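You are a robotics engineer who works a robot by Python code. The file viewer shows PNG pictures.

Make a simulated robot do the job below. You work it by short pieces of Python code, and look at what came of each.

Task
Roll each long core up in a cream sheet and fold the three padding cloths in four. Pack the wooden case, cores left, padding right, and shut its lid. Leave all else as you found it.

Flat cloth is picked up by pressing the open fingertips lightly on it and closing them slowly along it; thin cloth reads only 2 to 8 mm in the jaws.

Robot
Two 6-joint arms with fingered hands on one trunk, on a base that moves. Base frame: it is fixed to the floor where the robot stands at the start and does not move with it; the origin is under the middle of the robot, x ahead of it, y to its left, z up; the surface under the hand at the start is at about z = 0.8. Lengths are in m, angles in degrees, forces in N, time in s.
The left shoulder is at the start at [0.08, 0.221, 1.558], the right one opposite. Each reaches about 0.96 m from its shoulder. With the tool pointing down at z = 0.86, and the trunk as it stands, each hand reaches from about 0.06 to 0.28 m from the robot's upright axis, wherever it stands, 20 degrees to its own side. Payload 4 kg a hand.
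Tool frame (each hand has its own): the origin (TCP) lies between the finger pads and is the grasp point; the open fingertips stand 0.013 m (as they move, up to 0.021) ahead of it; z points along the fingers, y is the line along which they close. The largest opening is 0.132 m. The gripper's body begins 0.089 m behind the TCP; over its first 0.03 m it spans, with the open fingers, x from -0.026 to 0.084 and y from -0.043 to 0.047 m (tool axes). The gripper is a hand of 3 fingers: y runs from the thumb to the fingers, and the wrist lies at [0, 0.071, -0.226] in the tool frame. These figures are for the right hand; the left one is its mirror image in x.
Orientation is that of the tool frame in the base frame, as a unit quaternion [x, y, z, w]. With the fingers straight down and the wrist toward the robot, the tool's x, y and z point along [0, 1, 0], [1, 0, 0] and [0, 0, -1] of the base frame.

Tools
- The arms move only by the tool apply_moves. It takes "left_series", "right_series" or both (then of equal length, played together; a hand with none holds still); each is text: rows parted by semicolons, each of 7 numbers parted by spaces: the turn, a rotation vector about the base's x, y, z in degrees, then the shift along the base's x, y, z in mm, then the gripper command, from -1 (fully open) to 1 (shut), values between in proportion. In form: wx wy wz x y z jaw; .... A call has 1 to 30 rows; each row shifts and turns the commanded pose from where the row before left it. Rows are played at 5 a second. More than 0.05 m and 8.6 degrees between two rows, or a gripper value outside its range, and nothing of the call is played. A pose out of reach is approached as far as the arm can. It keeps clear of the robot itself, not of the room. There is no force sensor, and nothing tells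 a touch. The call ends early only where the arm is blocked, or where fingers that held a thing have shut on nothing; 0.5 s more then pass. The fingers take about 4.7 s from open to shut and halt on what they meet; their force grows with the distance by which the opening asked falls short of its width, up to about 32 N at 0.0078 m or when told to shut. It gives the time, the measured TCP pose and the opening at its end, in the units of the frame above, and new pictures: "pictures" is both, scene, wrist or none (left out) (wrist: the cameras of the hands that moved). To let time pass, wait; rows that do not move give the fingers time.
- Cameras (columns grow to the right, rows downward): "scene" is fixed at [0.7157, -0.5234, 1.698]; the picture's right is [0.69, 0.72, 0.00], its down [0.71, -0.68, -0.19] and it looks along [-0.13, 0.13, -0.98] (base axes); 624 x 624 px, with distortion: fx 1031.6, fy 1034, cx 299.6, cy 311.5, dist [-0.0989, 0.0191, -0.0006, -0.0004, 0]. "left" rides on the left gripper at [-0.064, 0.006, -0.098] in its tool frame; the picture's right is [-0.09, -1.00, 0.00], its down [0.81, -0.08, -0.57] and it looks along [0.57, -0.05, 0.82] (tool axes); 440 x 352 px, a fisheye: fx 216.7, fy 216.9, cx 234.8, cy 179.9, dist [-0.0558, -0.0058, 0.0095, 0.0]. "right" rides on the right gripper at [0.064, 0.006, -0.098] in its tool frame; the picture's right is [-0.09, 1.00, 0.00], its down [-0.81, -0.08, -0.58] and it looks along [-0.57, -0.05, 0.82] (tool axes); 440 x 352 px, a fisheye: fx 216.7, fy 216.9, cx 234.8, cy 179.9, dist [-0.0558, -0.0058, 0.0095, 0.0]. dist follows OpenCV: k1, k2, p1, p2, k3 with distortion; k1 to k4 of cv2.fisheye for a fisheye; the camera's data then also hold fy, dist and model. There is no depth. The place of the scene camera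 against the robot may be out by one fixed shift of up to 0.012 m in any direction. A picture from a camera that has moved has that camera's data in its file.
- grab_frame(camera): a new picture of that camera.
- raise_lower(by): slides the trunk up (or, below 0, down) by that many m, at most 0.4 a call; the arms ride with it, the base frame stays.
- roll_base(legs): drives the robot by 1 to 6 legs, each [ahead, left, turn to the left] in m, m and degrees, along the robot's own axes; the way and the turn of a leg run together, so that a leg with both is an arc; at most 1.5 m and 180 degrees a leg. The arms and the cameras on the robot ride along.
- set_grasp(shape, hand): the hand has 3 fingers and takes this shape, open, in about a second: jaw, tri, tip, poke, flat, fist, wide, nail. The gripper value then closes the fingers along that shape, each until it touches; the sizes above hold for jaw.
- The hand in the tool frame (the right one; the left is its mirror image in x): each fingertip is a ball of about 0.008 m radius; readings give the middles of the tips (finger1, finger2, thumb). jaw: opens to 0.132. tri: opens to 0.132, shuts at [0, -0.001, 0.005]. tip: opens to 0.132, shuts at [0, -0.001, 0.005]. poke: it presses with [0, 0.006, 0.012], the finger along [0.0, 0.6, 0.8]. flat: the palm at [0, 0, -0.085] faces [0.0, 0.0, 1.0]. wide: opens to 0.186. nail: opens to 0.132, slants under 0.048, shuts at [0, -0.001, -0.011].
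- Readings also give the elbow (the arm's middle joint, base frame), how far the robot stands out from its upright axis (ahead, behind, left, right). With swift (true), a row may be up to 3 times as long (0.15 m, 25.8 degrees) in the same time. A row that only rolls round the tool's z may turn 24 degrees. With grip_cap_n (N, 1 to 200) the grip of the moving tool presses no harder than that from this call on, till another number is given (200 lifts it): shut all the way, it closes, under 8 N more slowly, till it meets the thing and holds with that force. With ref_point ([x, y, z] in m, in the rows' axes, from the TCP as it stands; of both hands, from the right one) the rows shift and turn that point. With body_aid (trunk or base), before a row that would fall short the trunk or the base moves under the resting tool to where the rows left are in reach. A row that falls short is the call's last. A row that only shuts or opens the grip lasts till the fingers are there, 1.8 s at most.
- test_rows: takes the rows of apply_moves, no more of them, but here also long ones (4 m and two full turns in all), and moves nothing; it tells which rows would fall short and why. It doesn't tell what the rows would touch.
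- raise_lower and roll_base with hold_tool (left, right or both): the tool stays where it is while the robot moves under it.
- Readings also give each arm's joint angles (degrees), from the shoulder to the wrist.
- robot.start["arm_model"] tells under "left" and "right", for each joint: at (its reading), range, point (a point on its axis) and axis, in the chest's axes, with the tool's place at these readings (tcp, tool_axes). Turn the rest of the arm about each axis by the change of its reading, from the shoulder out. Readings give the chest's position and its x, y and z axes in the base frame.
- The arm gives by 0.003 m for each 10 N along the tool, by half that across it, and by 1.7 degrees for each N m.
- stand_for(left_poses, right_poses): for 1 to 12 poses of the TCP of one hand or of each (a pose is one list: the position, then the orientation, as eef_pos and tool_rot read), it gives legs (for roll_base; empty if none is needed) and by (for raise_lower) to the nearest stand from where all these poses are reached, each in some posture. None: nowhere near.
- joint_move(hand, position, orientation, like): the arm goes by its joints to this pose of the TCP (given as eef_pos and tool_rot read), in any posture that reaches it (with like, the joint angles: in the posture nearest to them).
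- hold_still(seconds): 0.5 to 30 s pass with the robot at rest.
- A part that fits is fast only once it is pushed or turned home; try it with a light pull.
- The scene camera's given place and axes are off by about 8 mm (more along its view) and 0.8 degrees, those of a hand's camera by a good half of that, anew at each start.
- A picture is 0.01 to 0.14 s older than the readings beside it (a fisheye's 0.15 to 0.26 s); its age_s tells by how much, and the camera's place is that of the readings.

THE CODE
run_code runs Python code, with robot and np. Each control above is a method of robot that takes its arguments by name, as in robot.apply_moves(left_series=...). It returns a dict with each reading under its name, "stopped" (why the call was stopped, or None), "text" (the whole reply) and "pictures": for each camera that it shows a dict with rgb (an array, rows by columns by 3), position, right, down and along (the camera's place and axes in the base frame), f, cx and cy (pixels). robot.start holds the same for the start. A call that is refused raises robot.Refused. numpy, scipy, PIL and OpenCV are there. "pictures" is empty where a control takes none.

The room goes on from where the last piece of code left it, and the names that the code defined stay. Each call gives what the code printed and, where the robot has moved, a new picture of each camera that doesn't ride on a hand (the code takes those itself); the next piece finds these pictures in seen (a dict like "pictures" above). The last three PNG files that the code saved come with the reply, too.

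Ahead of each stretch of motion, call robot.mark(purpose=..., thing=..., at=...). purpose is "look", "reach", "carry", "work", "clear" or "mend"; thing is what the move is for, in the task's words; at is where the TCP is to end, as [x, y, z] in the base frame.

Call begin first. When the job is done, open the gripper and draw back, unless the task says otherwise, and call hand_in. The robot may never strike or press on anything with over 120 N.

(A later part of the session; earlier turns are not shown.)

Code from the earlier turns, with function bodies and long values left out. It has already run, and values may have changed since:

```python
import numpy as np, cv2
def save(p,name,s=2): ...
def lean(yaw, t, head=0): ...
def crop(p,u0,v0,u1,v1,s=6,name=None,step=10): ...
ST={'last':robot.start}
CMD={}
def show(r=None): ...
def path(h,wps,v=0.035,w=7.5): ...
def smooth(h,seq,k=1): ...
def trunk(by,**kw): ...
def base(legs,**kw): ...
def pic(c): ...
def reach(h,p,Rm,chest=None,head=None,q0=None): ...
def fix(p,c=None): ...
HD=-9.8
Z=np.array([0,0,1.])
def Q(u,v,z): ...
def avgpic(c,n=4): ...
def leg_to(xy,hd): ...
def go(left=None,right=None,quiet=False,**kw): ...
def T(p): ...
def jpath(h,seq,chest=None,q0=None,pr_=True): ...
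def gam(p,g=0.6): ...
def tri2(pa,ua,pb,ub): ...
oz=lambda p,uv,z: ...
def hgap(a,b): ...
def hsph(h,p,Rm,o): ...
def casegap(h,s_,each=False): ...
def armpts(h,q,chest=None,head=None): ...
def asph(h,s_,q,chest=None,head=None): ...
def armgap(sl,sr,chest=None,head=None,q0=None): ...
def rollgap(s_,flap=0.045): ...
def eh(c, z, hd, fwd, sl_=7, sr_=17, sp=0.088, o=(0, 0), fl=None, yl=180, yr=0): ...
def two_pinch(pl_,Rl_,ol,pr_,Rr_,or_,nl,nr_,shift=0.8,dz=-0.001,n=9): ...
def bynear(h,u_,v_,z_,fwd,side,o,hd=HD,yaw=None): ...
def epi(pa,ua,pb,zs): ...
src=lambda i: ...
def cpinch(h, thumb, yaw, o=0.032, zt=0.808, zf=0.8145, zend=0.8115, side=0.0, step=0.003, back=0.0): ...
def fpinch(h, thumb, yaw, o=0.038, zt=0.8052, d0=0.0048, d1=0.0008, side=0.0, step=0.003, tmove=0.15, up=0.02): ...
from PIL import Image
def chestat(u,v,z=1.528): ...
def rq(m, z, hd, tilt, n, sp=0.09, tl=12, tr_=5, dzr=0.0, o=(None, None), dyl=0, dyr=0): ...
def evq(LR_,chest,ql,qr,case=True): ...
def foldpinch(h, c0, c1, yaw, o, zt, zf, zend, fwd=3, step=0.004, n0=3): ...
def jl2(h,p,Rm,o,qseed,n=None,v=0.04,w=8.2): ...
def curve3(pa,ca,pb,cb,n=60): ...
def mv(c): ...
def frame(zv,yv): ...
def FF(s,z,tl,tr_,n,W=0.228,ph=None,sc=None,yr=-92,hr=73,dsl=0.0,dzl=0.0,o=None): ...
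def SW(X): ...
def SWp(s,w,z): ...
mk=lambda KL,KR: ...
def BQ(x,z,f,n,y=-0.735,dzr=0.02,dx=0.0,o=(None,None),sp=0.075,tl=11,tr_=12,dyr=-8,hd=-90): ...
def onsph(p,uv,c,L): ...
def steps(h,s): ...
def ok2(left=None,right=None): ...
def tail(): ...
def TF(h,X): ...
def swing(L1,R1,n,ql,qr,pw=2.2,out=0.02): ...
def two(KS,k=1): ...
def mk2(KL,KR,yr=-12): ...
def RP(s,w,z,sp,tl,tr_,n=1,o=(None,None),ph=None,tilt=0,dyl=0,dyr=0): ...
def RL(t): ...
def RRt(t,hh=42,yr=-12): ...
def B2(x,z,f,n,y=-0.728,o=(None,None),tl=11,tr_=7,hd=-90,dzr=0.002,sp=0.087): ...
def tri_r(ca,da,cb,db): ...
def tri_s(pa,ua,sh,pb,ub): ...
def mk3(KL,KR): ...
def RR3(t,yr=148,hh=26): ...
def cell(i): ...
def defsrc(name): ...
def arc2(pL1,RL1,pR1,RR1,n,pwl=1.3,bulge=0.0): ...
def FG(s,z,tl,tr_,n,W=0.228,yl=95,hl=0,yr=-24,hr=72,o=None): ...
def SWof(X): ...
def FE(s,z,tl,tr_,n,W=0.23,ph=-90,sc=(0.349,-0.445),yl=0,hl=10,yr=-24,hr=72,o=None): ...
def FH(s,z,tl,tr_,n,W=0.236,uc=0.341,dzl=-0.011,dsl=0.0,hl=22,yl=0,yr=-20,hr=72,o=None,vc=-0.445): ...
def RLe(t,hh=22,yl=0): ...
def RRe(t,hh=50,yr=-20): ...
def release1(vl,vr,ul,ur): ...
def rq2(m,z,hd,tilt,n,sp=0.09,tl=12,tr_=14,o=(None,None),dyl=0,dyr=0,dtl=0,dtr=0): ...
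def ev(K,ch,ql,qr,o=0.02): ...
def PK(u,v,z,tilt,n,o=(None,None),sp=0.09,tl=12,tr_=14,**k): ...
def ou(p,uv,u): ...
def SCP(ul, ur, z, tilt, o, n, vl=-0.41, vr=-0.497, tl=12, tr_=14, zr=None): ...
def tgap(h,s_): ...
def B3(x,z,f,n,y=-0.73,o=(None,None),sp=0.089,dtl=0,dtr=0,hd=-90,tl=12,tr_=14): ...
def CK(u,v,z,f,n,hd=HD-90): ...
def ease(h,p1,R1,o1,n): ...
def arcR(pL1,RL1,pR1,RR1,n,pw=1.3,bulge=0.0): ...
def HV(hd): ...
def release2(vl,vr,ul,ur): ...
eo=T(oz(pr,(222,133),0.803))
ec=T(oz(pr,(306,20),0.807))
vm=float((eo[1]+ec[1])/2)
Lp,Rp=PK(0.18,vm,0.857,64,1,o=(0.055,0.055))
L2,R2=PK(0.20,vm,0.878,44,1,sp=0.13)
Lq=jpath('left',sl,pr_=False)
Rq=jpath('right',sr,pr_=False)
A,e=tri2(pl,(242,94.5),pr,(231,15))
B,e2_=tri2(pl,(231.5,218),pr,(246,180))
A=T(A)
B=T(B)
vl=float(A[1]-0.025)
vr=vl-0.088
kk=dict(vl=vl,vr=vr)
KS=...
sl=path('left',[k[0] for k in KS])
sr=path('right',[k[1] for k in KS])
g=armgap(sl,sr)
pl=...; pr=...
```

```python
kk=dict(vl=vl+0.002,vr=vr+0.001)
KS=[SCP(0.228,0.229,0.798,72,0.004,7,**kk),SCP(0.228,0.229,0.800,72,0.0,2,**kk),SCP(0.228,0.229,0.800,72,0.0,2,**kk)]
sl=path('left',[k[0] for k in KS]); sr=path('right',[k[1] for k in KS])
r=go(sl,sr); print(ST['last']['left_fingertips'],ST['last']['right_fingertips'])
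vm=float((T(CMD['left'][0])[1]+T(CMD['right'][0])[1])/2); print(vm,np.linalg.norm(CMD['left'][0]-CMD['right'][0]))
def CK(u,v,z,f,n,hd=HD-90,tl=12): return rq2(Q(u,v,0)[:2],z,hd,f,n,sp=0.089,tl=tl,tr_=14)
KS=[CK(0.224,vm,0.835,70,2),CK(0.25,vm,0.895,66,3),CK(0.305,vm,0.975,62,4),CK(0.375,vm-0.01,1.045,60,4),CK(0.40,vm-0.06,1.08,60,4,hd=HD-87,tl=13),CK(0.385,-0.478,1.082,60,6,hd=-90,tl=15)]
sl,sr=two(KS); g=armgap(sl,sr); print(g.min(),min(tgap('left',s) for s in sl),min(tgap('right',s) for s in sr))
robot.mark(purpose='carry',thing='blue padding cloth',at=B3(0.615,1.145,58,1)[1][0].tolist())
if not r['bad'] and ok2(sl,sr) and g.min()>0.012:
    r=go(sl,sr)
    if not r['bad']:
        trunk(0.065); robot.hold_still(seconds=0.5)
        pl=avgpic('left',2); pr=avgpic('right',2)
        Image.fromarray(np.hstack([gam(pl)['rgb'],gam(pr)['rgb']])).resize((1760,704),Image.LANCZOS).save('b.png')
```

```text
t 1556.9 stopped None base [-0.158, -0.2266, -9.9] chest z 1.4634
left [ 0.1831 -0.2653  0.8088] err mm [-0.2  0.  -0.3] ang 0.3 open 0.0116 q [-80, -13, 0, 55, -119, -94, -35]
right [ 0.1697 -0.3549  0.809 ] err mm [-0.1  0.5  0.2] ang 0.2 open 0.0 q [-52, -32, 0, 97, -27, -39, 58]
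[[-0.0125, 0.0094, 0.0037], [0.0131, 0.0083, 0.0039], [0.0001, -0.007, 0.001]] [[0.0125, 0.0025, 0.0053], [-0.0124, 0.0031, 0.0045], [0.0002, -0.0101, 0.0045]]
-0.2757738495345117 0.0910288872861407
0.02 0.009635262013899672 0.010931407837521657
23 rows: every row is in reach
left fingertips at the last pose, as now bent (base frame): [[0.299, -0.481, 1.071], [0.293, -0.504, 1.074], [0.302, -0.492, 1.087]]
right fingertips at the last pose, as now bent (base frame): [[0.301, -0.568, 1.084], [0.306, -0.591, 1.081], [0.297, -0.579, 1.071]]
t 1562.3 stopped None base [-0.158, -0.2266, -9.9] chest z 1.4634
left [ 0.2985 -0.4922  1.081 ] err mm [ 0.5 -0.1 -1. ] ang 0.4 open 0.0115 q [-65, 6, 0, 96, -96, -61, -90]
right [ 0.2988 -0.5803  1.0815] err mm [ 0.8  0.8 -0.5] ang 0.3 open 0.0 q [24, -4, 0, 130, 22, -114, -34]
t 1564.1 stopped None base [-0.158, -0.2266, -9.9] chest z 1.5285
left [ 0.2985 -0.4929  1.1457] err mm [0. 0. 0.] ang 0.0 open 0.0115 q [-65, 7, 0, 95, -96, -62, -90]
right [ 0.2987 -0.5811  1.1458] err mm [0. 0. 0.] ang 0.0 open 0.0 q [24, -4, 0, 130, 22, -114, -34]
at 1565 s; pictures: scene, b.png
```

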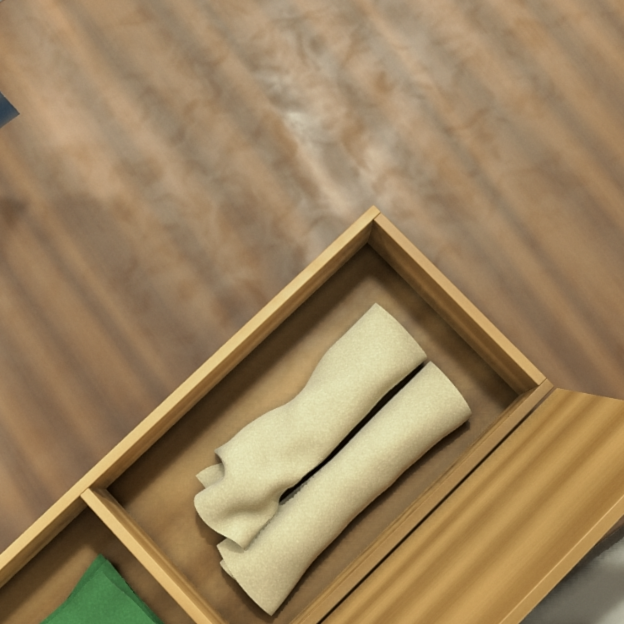

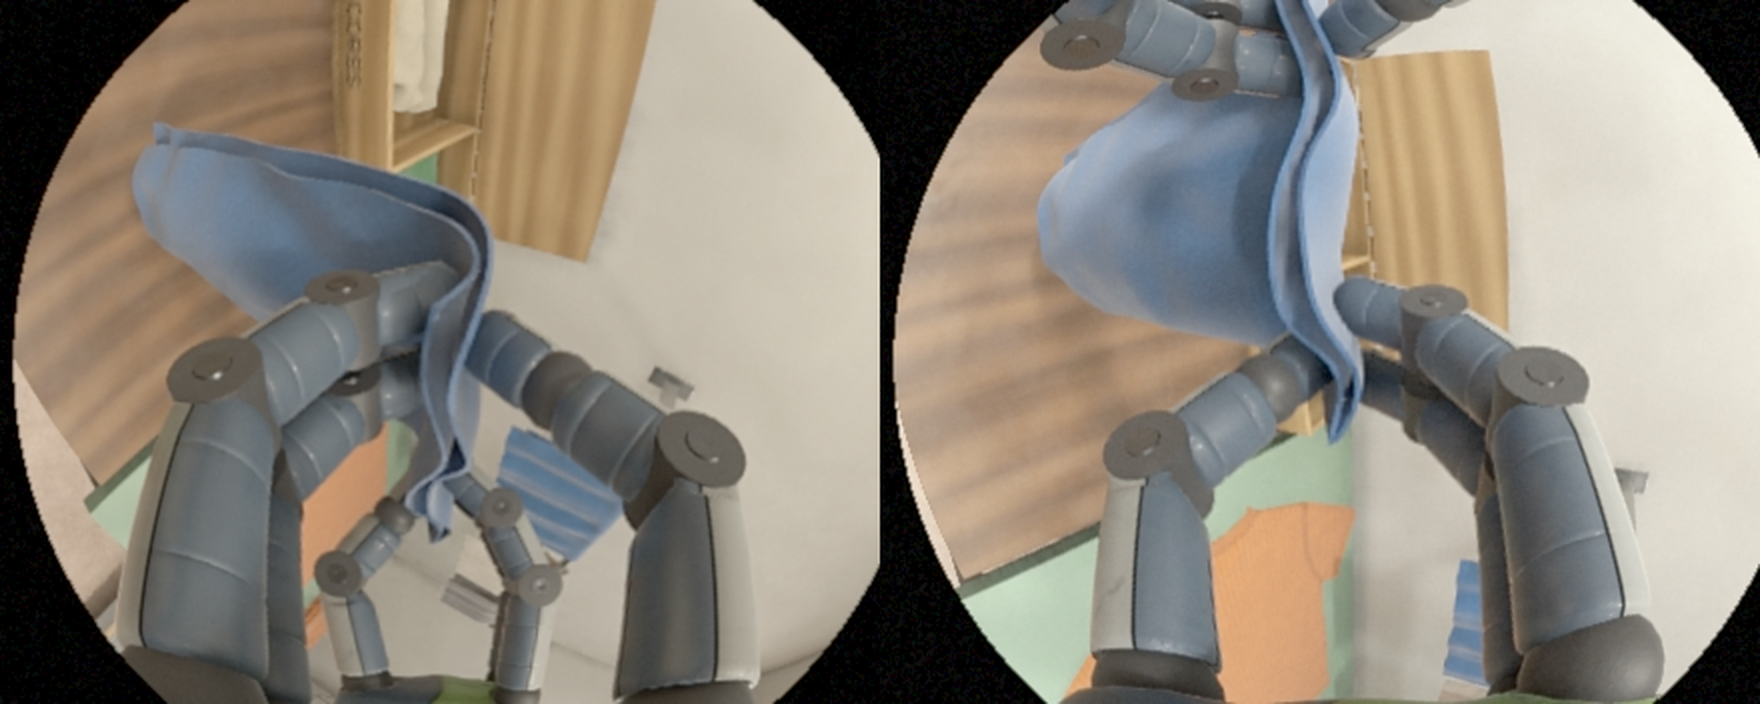

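```python
r=base([leg_to(Q(0.23,-0.39,0),HD)]); robot.hold_still(seconds=1.5)
pl=avgpic('left',3); pr=avgpic('right',3); ps=avgpic('scene',2)
Image.fromarray(np.hstack([gam(pl)['rgb'],gam(pr)['rgb']])).resize((1760,704),Image.LANCZOS).save('b.png'); crop(gam(ps,.6),0,500,170,624,6,'c.png',step=20)
```

```text
t 1568.0 stopped None base [0.1694, -0.4302, -10.0] chest z 1.5286
left [ 0.6238 -0.6939  1.1454] err mm [0. 0. 0.] ang 0.0 open 0.0115 q [-65, 7, 0, 95, -96, -62, -90]
right [ 0.6239 -0.7822  1.1459] err mm [0. 0. 0.] ang 0.0 open 0.0 q [25, -4, 0, 130, 22, -114, -34]
at 1570 s; pictures: scene, b.png, c.png
```

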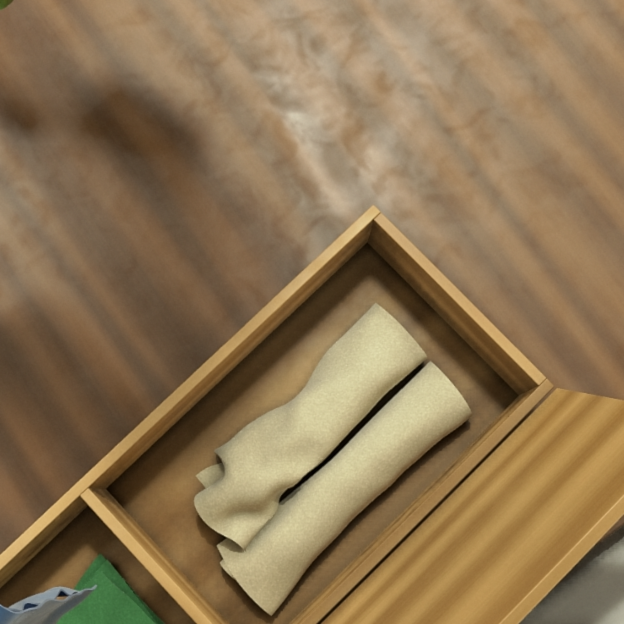

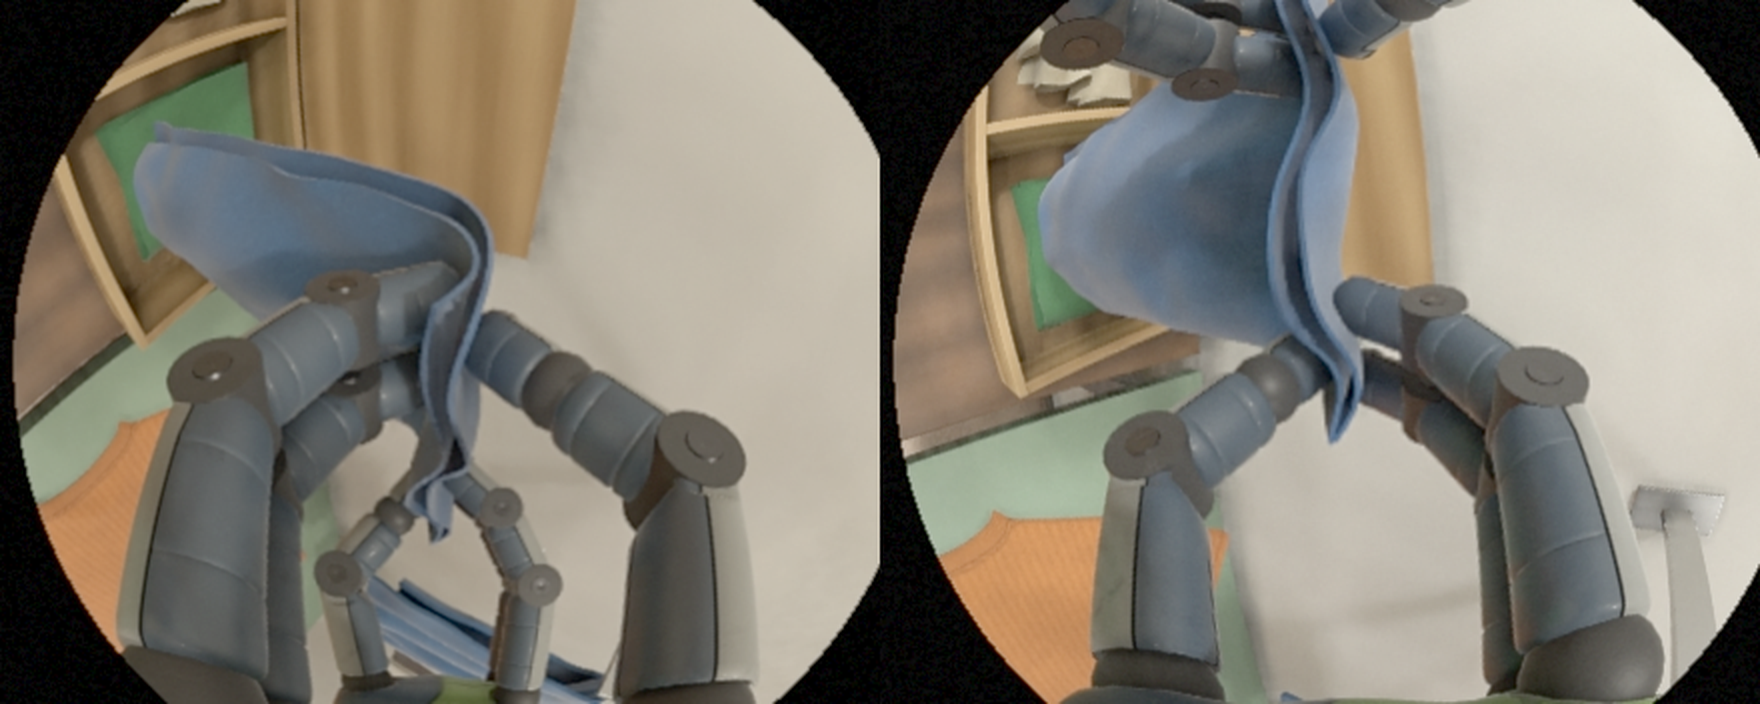

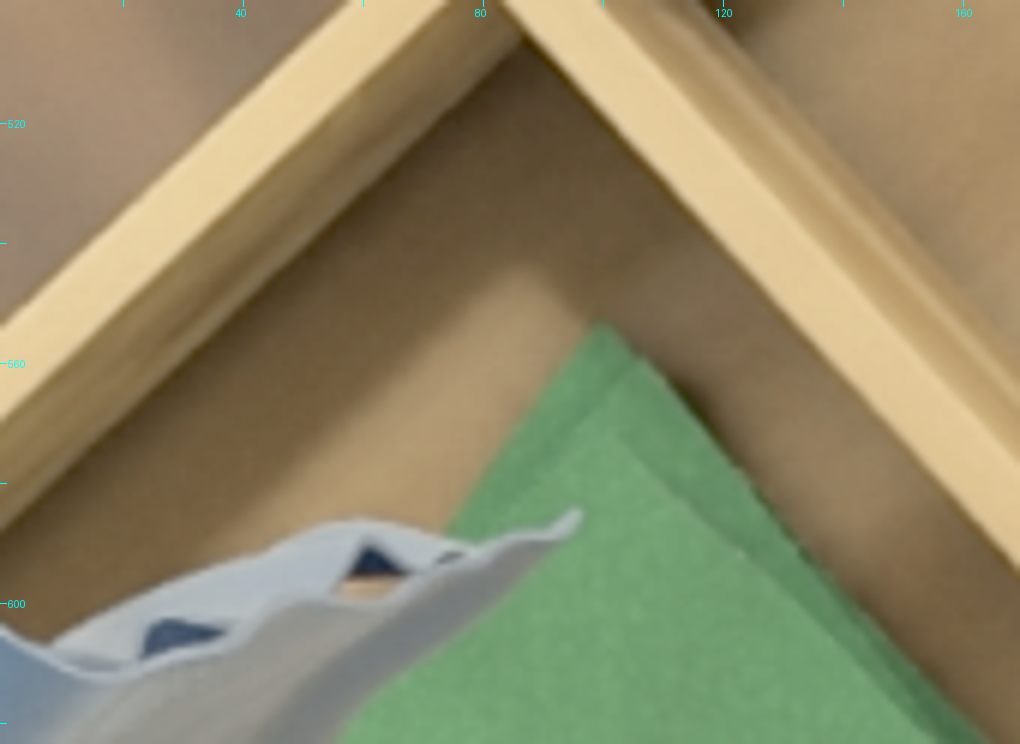

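```python
for n in ['B3','two','go','ok2','armgap','casegap','pic','crop','gam','save','proj','oz','tri_s','tri2','show','trunk','base','avgpic']:
    try:
        r=defsrc(n)
        if r: print(r)
    except Exception as e: print(n,e)
```

```text
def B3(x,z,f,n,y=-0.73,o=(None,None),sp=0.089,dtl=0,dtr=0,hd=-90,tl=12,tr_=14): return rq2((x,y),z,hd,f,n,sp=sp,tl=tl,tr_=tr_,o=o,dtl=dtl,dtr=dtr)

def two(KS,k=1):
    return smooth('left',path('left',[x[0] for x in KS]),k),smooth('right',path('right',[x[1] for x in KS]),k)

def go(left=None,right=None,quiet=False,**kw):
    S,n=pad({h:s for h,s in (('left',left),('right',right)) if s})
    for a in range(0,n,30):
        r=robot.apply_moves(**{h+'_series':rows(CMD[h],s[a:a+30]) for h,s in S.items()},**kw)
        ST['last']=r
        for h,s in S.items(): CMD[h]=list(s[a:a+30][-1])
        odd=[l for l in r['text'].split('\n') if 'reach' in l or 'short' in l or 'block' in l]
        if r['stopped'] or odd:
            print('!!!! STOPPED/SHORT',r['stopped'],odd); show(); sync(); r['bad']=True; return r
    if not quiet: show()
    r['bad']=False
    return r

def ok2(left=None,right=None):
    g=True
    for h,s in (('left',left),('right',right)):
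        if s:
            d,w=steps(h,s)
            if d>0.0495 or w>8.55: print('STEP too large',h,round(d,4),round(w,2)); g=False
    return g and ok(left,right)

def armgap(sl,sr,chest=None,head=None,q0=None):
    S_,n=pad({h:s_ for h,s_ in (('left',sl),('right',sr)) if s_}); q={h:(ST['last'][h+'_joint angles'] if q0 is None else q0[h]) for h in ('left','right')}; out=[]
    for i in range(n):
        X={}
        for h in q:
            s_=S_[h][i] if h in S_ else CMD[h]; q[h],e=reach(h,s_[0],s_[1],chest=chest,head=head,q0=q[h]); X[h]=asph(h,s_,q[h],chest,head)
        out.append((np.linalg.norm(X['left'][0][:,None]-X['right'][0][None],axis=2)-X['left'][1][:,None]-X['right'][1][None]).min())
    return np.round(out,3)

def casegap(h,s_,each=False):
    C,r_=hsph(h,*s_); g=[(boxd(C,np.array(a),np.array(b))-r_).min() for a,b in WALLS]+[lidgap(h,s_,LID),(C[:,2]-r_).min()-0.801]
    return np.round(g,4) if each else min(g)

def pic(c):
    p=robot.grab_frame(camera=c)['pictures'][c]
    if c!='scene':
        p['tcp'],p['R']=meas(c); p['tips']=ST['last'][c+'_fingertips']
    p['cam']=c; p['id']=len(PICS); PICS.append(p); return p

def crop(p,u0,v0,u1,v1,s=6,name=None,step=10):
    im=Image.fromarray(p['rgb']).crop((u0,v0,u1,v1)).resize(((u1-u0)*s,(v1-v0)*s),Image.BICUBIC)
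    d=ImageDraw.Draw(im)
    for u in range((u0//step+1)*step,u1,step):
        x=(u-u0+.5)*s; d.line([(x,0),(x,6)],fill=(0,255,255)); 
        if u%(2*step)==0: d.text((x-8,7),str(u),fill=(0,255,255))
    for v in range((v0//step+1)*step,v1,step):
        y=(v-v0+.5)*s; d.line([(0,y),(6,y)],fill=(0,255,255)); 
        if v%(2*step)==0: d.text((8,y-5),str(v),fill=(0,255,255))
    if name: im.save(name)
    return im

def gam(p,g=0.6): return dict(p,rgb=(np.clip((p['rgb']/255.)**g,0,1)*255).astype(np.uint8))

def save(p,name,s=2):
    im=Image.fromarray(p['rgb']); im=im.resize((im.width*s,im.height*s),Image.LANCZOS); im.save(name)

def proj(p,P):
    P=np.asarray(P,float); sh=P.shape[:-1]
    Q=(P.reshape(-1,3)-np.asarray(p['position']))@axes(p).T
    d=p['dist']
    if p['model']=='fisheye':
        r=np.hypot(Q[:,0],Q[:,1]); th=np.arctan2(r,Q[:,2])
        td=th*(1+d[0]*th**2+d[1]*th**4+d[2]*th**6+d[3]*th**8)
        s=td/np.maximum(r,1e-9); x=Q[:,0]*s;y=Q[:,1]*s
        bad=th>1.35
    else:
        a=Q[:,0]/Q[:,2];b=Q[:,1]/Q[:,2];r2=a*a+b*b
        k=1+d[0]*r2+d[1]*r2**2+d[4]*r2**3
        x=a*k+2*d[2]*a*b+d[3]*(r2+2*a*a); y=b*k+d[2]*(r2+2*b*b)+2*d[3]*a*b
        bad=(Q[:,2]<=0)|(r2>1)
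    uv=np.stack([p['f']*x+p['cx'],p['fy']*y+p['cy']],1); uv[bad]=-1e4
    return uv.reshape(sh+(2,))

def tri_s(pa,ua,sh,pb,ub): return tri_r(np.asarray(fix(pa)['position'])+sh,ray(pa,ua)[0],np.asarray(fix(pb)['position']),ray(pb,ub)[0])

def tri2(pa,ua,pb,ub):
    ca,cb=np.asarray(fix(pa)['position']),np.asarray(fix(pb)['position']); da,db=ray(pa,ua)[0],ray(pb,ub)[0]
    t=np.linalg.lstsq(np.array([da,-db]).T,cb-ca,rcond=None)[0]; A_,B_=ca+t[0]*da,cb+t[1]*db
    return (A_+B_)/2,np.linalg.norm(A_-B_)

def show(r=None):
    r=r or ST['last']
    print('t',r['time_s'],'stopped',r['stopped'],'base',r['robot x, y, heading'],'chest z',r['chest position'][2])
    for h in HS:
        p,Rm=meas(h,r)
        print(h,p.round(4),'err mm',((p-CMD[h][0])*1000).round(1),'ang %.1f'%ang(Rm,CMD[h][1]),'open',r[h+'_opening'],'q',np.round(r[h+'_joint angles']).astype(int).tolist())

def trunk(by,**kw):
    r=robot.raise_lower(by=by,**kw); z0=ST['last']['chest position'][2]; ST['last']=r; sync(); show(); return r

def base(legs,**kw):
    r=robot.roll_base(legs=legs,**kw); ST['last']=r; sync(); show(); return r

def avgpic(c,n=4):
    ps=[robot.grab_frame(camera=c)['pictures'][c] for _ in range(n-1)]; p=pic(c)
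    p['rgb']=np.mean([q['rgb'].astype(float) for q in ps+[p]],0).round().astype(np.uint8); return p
at 1570 s; pictures: none, as the robot has not moved
```

```python
ps=pic('scene'); pl=pic('left'); pr=pic('right')
save(ps,'s.png',2); save(gam(pl,0.8),'l.png',2); save(gam(pr,0.8),'r.png',2)
for n in ['rq2','oz','ray','ok','path','smooth']:
    defsrc(n)
show()
```

```text
t 1568.0 stopped None base [0.1694, -0.4302, -10.0] chest z 1.5286
left [ 0.6238 -0.6939  1.1454] err mm [0. 0. 0.] ang 0.0 open 0.0115 q [-65, 7, 0, 95, -96, -62, -90]
right [ 0.6239 -0.7822  1.1459] err mm [0. 0. 0.] ang 0.0 open 0.0 q [25, -4, 0, 130, 22, -114, -34]
at 1570 s; pictures: s.png, l.png, r.png
```

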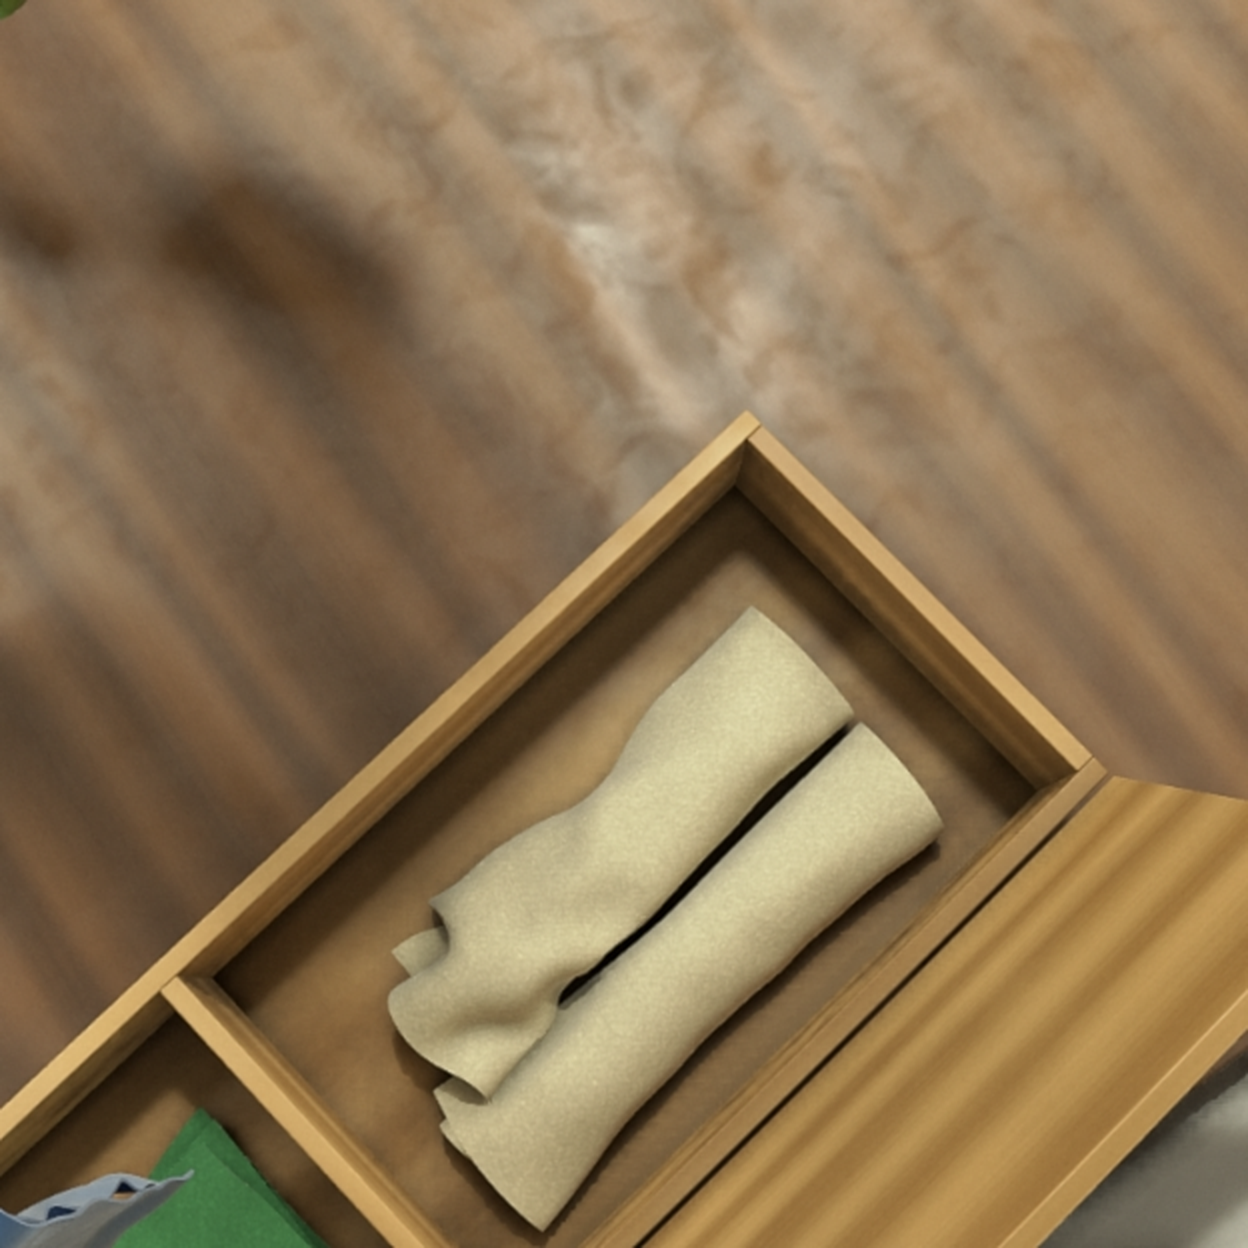

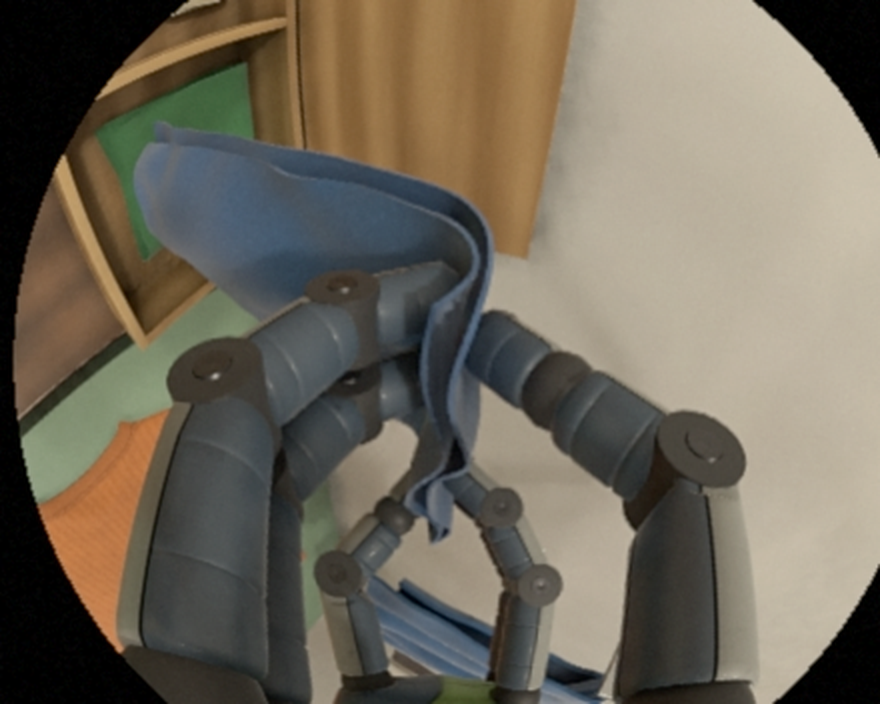

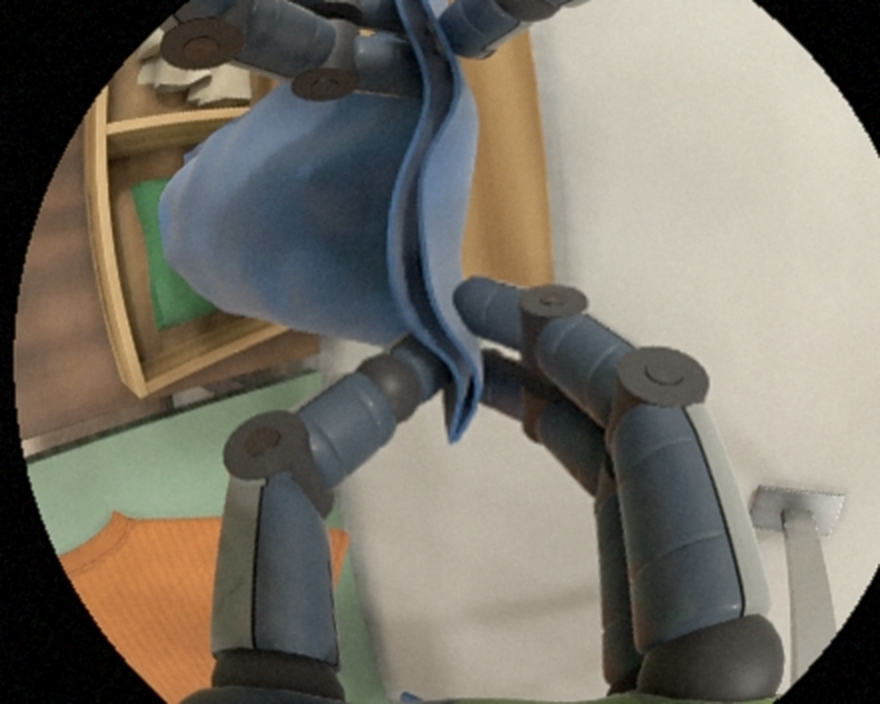

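```python
import time
for n in ['rq2','oz','ray','ok','path','smooth','fix']:
    print(defsrc(n))
print(tri2(ps,(96,584),pl,(78,63)))
crop(gam(pl,0.7),50,20,260,180,5,'l.png'); crop(gam(pr,0.7),50,30,260,200,5,'r.png'); crop(ps,0,540,180,624,6,'s.png')
```

```text
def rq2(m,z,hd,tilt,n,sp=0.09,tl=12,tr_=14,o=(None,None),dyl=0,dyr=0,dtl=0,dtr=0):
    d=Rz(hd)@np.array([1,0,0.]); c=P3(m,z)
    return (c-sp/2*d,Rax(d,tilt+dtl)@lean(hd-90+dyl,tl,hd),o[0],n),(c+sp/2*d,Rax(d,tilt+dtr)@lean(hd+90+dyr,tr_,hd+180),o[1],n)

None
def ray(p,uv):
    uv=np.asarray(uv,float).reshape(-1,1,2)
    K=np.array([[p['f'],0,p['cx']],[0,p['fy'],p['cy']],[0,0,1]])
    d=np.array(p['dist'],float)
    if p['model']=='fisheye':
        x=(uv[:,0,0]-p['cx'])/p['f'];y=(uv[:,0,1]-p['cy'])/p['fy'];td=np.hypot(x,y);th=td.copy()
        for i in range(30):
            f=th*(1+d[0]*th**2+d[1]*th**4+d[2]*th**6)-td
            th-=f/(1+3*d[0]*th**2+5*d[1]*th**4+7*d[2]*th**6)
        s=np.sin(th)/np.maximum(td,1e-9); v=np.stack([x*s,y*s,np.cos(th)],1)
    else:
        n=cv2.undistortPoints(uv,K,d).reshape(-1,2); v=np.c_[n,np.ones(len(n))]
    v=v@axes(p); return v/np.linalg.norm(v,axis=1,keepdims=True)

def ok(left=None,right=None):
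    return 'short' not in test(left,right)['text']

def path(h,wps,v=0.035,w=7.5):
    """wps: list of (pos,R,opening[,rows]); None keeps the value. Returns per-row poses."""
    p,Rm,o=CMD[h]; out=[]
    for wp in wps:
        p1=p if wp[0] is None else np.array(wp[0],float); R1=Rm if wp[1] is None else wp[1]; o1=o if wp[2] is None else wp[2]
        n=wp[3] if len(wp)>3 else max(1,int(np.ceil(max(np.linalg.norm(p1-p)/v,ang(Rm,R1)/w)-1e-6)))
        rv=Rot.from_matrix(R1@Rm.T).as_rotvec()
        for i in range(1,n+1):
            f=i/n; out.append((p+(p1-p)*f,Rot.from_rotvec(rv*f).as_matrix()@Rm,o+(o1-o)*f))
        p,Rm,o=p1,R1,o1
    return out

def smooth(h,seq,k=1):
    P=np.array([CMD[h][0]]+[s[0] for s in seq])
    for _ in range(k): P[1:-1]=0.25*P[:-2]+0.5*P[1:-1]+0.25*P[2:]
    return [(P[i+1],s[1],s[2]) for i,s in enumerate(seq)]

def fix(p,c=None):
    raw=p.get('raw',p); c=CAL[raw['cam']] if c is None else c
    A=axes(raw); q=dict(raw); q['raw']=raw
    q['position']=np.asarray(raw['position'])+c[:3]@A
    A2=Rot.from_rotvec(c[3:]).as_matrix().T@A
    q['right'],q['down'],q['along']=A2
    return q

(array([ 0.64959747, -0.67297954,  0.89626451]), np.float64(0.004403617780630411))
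at 1570 s; pictures: l.png, r.png, s.png
```

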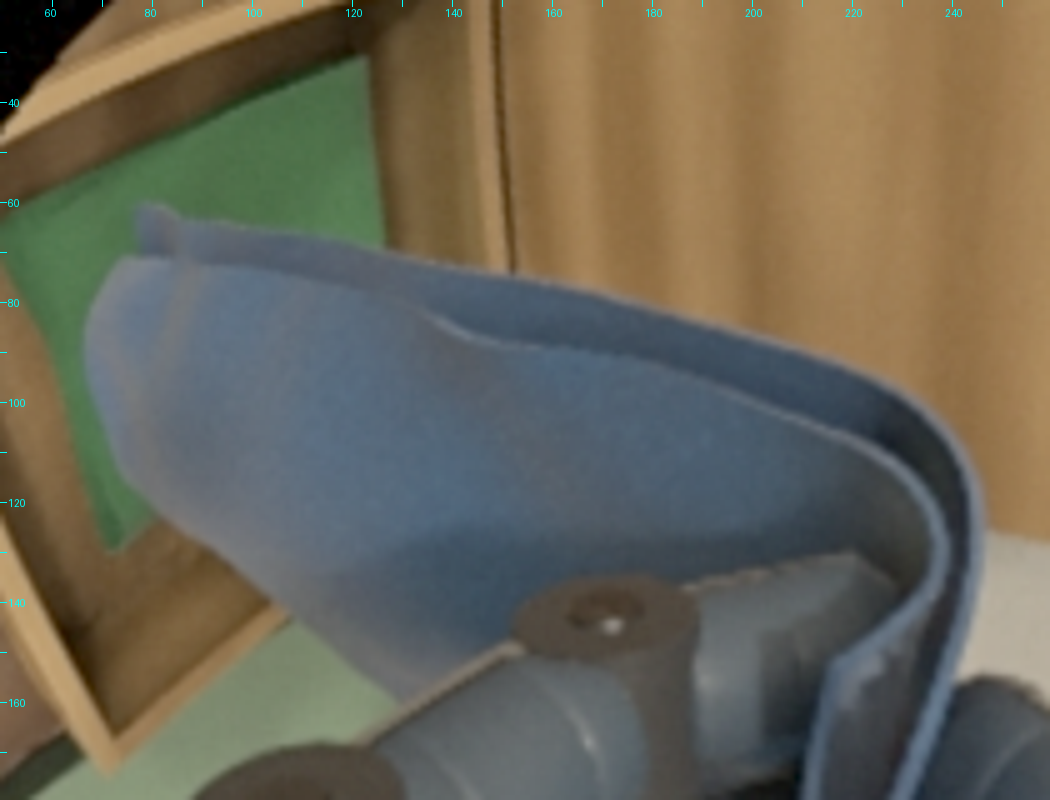

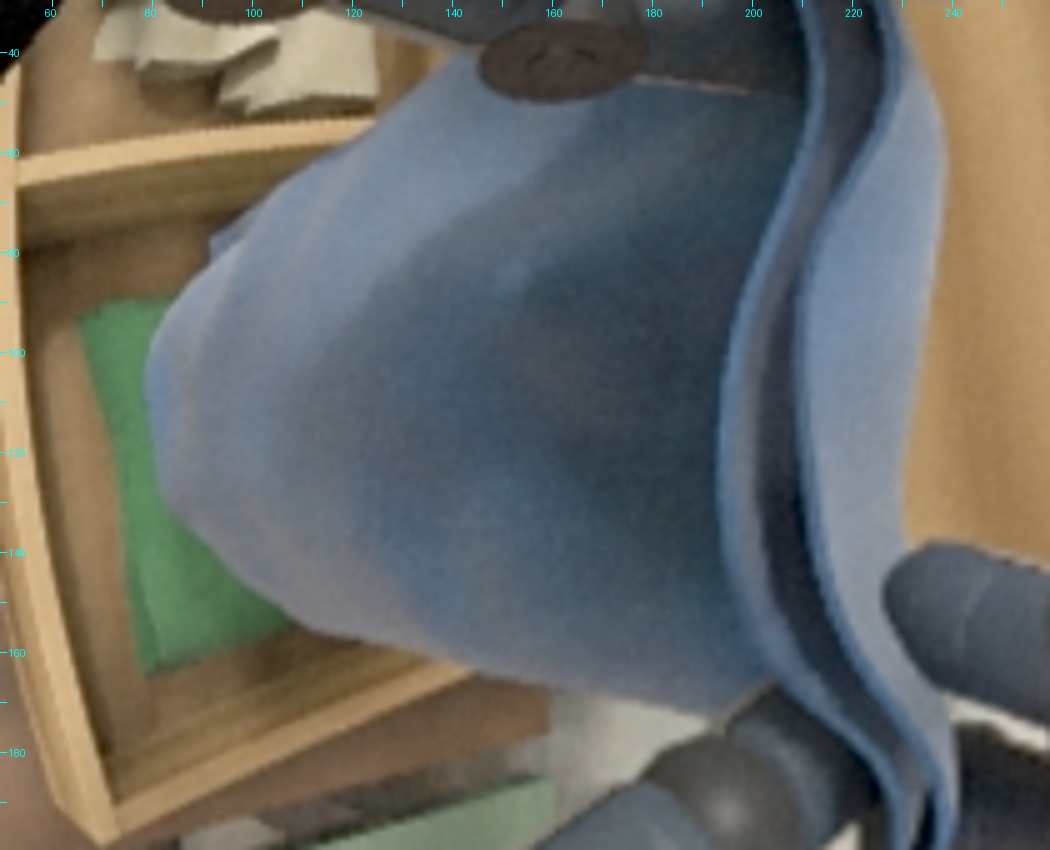

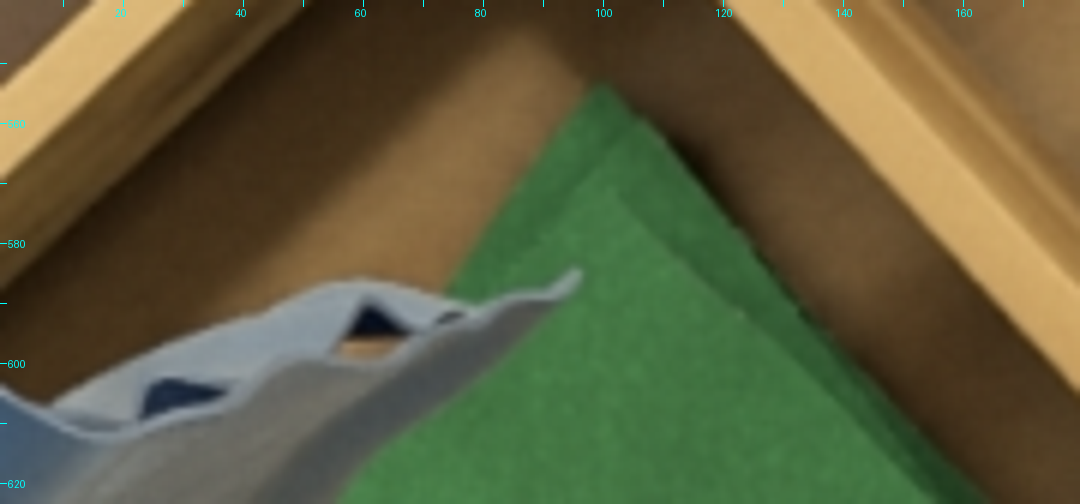

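```python
import inspect
print(oz)
for nm,p,pts in (('l',pl,[(78,63),(75,71),(68,82),(66,90),(70,104),(76,116),(85,124)]),('r',pr,[(92,79),(84,90),(79,102),(80,118),(84,131),(96,146),(110,155)])):
    for uv in pts: print(nm,uv,[np.round(oz(fix(p),uv,z),3).tolist() for z in (0.885,0.895)])
print('green')
for p,pts in ((pl,[(49,64),(123,31),(72,130)]),(pr,[(65,93),(79,164)]),(ps,[(100,553)])):
    for uv in pts: print(uv,np.round(oz(fix(p),uv,0.815),3))
print(tri2(pl,(78,63),pr,(92,79)))
print(tri2(pl,(72,130),pr,(79,164)),tri2(pl,(49,64),pr,(65,93)))
```

```text
<function <lambda> at 0x7f3d86d72480>
l (78, 63) [[0.654, -0.676, 0.885], [0.651, -0.674, 0.895]]
l (75, 71) [[0.647, -0.685, 0.885], [0.644, -0.682, 0.895]]
l (68, 82) [[0.633, -0.694, 0.885], [0.63, -0.691, 0.895]]
l (66, 90) [[0.627, -0.703, 0.885], [0.624, -0.7, 0.895]]
l (70, 104) [[0.626, -0.726, 0.885], [0.624, -0.722, 0.895]]
l (76, 116) [[0.629, -0.749, 0.885], [0.626, -0.745, 0.895]]
l (85, 124) [[0.638, -0.771, 0.885], [0.635, -0.765, 0.895]]
r (92, 79) [[0.659, -0.668, 0.885], [0.655, -0.671, 0.895]]
r (84, 90) [[0.643, -0.684, 0.885], [0.64, -0.686, 0.895]]
r (79, 102) [[0.633, -0.701, 0.885], [0.63, -0.702, 0.895]]
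r (80, 118) [[0.632, -0.725, 0.885], [0.628, -0.726, 0.895]]
r (84, 131) [[0.635, -0.746, 0.885], [0.632, -0.746, 0.895]]
r (96, 146) [[0.651, -0.774, 0.885], [0.647, -0.773, 0.895]]
r (110, 155) [[0.673, -0.795, 0.885], [0.668, -0.793, 0.895]]
green
(49, 64) [ 0.627 -0.665  0.815]
(123, 31) [ 0.777 -0.667  0.815]
(72, 130) [ 0.628 -0.802  0.815]
(65, 93) [ 0.627 -0.669  0.815]
(79, 164) [ 0.634 -0.8    0.815]
(100, 553) [ 0.624 -0.671  0.815]
(array([ 0.64985353, -0.66989433,  0.90241896]), np.float64(0.004456151019608416))
(array([ 0.6296436 , -0.79588744,  0.8215098 ]), np.float64(0.004872044066790132)) (array([ 0.62811124, -0.66394765,  0.80828581]), np.float64(0.0027209630731094376))
at 1570 s; pictures: none, as the robot has not moved
```

```python
yb=-0.738
KS=[B3(0.606,1.110,56,3,y=yb,tl=15,tr_=15),B3(0.601,1.072,52,3,y=yb,tl=15,tr_=15),B3(0.634,1.062,48,2,y=yb,tl=15,tr_=15),B3(0.670,1.045,42,2,y=yb,tl=15,tr_=15)]
sl,sr=two(KS)
print(ok2(sl,sr),armgap(sl,sr),min(casegap('left',s) for s in sl),min(casegap('right',s) for s in sr))
if ok2(sl,sr) and armgap(sl,sr).min()>0.01:
    robot.mark(purpose='carry',thing='blue padding cloth',at=[0.67,-0.738,1.045])
    go(sl,sr)
    ps=pic('scene'); pl=pic('left'); pr=pic('right')
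    crop(gam(pl,0.7),20,10,300,220,4,'l.png'); crop(gam(pr,0.7),20,10,300,220,4,'r.png'); crop(ps,0,480,260,624,4,'s.png')
```

```text
10 rows: right hand would fall short: row 10 (row 10: joint 5 at its end (1 is at the shoulder); short by 0.008 m and 2.0 degrees; the last pose is in reach with the trunk moved by 0.05 m; with body_aid the robot looks for a place from which the rows are in reach)
left fingertips at the last pose, as now bent (base frame): [[0.666, -0.681, 1.036], [0.662, -0.704, 1.04], [0.674, -0.692, 1.05]]
right fingertips at the last pose, as now bent (base frame): [[0.672, -0.768, 1.047], [0.676, -0.791, 1.042], [0.664, -0.78, 1.038]]
False [0.019 0.017 0.015 0.015 0.015 0.016 0.02  0.025 0.028 0.028] 0.1376320896181026 0.13545613597078313
10 rows: right hand would fall short: row 10 (row 10: joint 5 at its end (1 is at the shoulder); short by 0.008 m and 2.0 degrees; the last pose is in reach with the trunk moved by 0.05 m; with body_aid the robot looks for a place from which the rows are in reach)
left fingertips at the last pose, as now bent (base frame): [[0.666, -0.681, 1.036], [0.662, -0.704, 1.04], [0.674, -0.692, 1.05]]
right fingertips at the last pose, as now bent (base frame): [[0.672, -0.768, 1.047], [0.676, -0.791, 1.042], [0.664, -0.78, 1.038]]
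at 1570 s; pictures: scene
```

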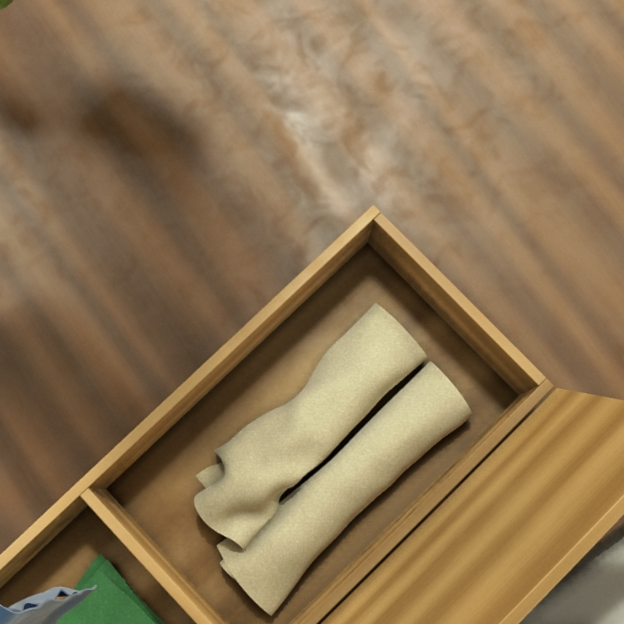

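```python
for n in ['reach','jpath','jl2','test','ev','chestat']:
    print(defsrc(n))
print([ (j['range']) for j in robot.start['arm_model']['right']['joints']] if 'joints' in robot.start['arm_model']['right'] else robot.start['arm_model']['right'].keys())
def jtrace(h,seq,chest=None,head=None,q0=None):
    q=ST['last'][h+'_joint angles'] if q0 is None else q0
    for s_ in seq:
        q,e=reach(h,s_[0],s_[1],chest=chest,head=head,q0=q); print(h,np.round(s_[0],3),np.round(q).astype(int).tolist(),np.round(e,4))
jtrace('right',sr)
```

```text
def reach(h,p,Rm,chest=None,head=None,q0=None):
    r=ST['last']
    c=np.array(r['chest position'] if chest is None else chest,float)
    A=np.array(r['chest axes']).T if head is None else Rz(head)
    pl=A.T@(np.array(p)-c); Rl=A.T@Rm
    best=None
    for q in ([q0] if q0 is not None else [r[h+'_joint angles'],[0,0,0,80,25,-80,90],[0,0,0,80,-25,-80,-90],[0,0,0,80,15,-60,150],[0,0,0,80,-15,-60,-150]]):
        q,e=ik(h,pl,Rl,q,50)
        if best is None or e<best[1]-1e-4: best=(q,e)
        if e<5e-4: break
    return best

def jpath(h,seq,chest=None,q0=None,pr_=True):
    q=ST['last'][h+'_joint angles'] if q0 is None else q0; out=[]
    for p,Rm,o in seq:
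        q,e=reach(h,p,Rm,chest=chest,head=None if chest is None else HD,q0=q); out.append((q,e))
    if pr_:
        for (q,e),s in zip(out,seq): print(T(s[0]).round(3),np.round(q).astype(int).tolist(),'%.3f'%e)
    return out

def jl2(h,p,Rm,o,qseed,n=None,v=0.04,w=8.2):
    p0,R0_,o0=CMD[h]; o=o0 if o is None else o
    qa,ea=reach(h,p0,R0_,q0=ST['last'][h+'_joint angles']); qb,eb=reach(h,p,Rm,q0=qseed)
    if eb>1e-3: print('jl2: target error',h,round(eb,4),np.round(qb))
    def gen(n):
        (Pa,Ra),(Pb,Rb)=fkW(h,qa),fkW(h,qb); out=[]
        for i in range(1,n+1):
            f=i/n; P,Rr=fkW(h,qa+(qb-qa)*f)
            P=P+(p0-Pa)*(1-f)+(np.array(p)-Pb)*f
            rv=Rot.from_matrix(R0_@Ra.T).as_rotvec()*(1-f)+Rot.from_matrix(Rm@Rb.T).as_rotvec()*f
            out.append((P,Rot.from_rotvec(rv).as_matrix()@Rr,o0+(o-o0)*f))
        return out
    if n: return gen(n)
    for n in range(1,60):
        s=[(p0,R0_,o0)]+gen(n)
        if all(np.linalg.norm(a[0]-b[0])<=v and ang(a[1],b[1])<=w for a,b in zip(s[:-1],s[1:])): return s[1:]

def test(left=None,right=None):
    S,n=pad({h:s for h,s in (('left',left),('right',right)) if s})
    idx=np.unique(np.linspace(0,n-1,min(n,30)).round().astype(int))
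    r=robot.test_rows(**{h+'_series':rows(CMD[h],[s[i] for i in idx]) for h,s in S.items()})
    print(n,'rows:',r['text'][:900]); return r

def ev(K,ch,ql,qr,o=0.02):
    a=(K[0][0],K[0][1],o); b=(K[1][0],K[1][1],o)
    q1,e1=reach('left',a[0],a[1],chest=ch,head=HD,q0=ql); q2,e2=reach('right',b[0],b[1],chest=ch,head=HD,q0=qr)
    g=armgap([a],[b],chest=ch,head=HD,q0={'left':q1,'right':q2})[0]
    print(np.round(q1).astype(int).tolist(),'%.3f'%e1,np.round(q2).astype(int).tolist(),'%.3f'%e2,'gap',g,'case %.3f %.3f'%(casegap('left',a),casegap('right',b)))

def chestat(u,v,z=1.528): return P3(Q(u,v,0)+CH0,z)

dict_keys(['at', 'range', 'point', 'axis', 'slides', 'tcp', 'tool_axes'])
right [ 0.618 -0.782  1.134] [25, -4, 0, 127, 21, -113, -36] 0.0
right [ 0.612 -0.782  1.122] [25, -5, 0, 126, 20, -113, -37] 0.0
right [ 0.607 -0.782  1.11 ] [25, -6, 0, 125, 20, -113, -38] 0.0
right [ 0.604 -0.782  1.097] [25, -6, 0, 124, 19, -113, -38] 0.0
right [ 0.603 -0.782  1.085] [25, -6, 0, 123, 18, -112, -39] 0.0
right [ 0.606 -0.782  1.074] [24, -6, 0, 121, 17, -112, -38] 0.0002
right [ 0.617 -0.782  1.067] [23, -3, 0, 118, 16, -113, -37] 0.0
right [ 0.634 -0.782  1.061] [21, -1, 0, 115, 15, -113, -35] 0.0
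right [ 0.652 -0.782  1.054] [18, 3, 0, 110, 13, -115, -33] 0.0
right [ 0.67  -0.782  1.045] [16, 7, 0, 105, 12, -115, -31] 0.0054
at 1570 s; pictures: none, as the robot has not moved
```

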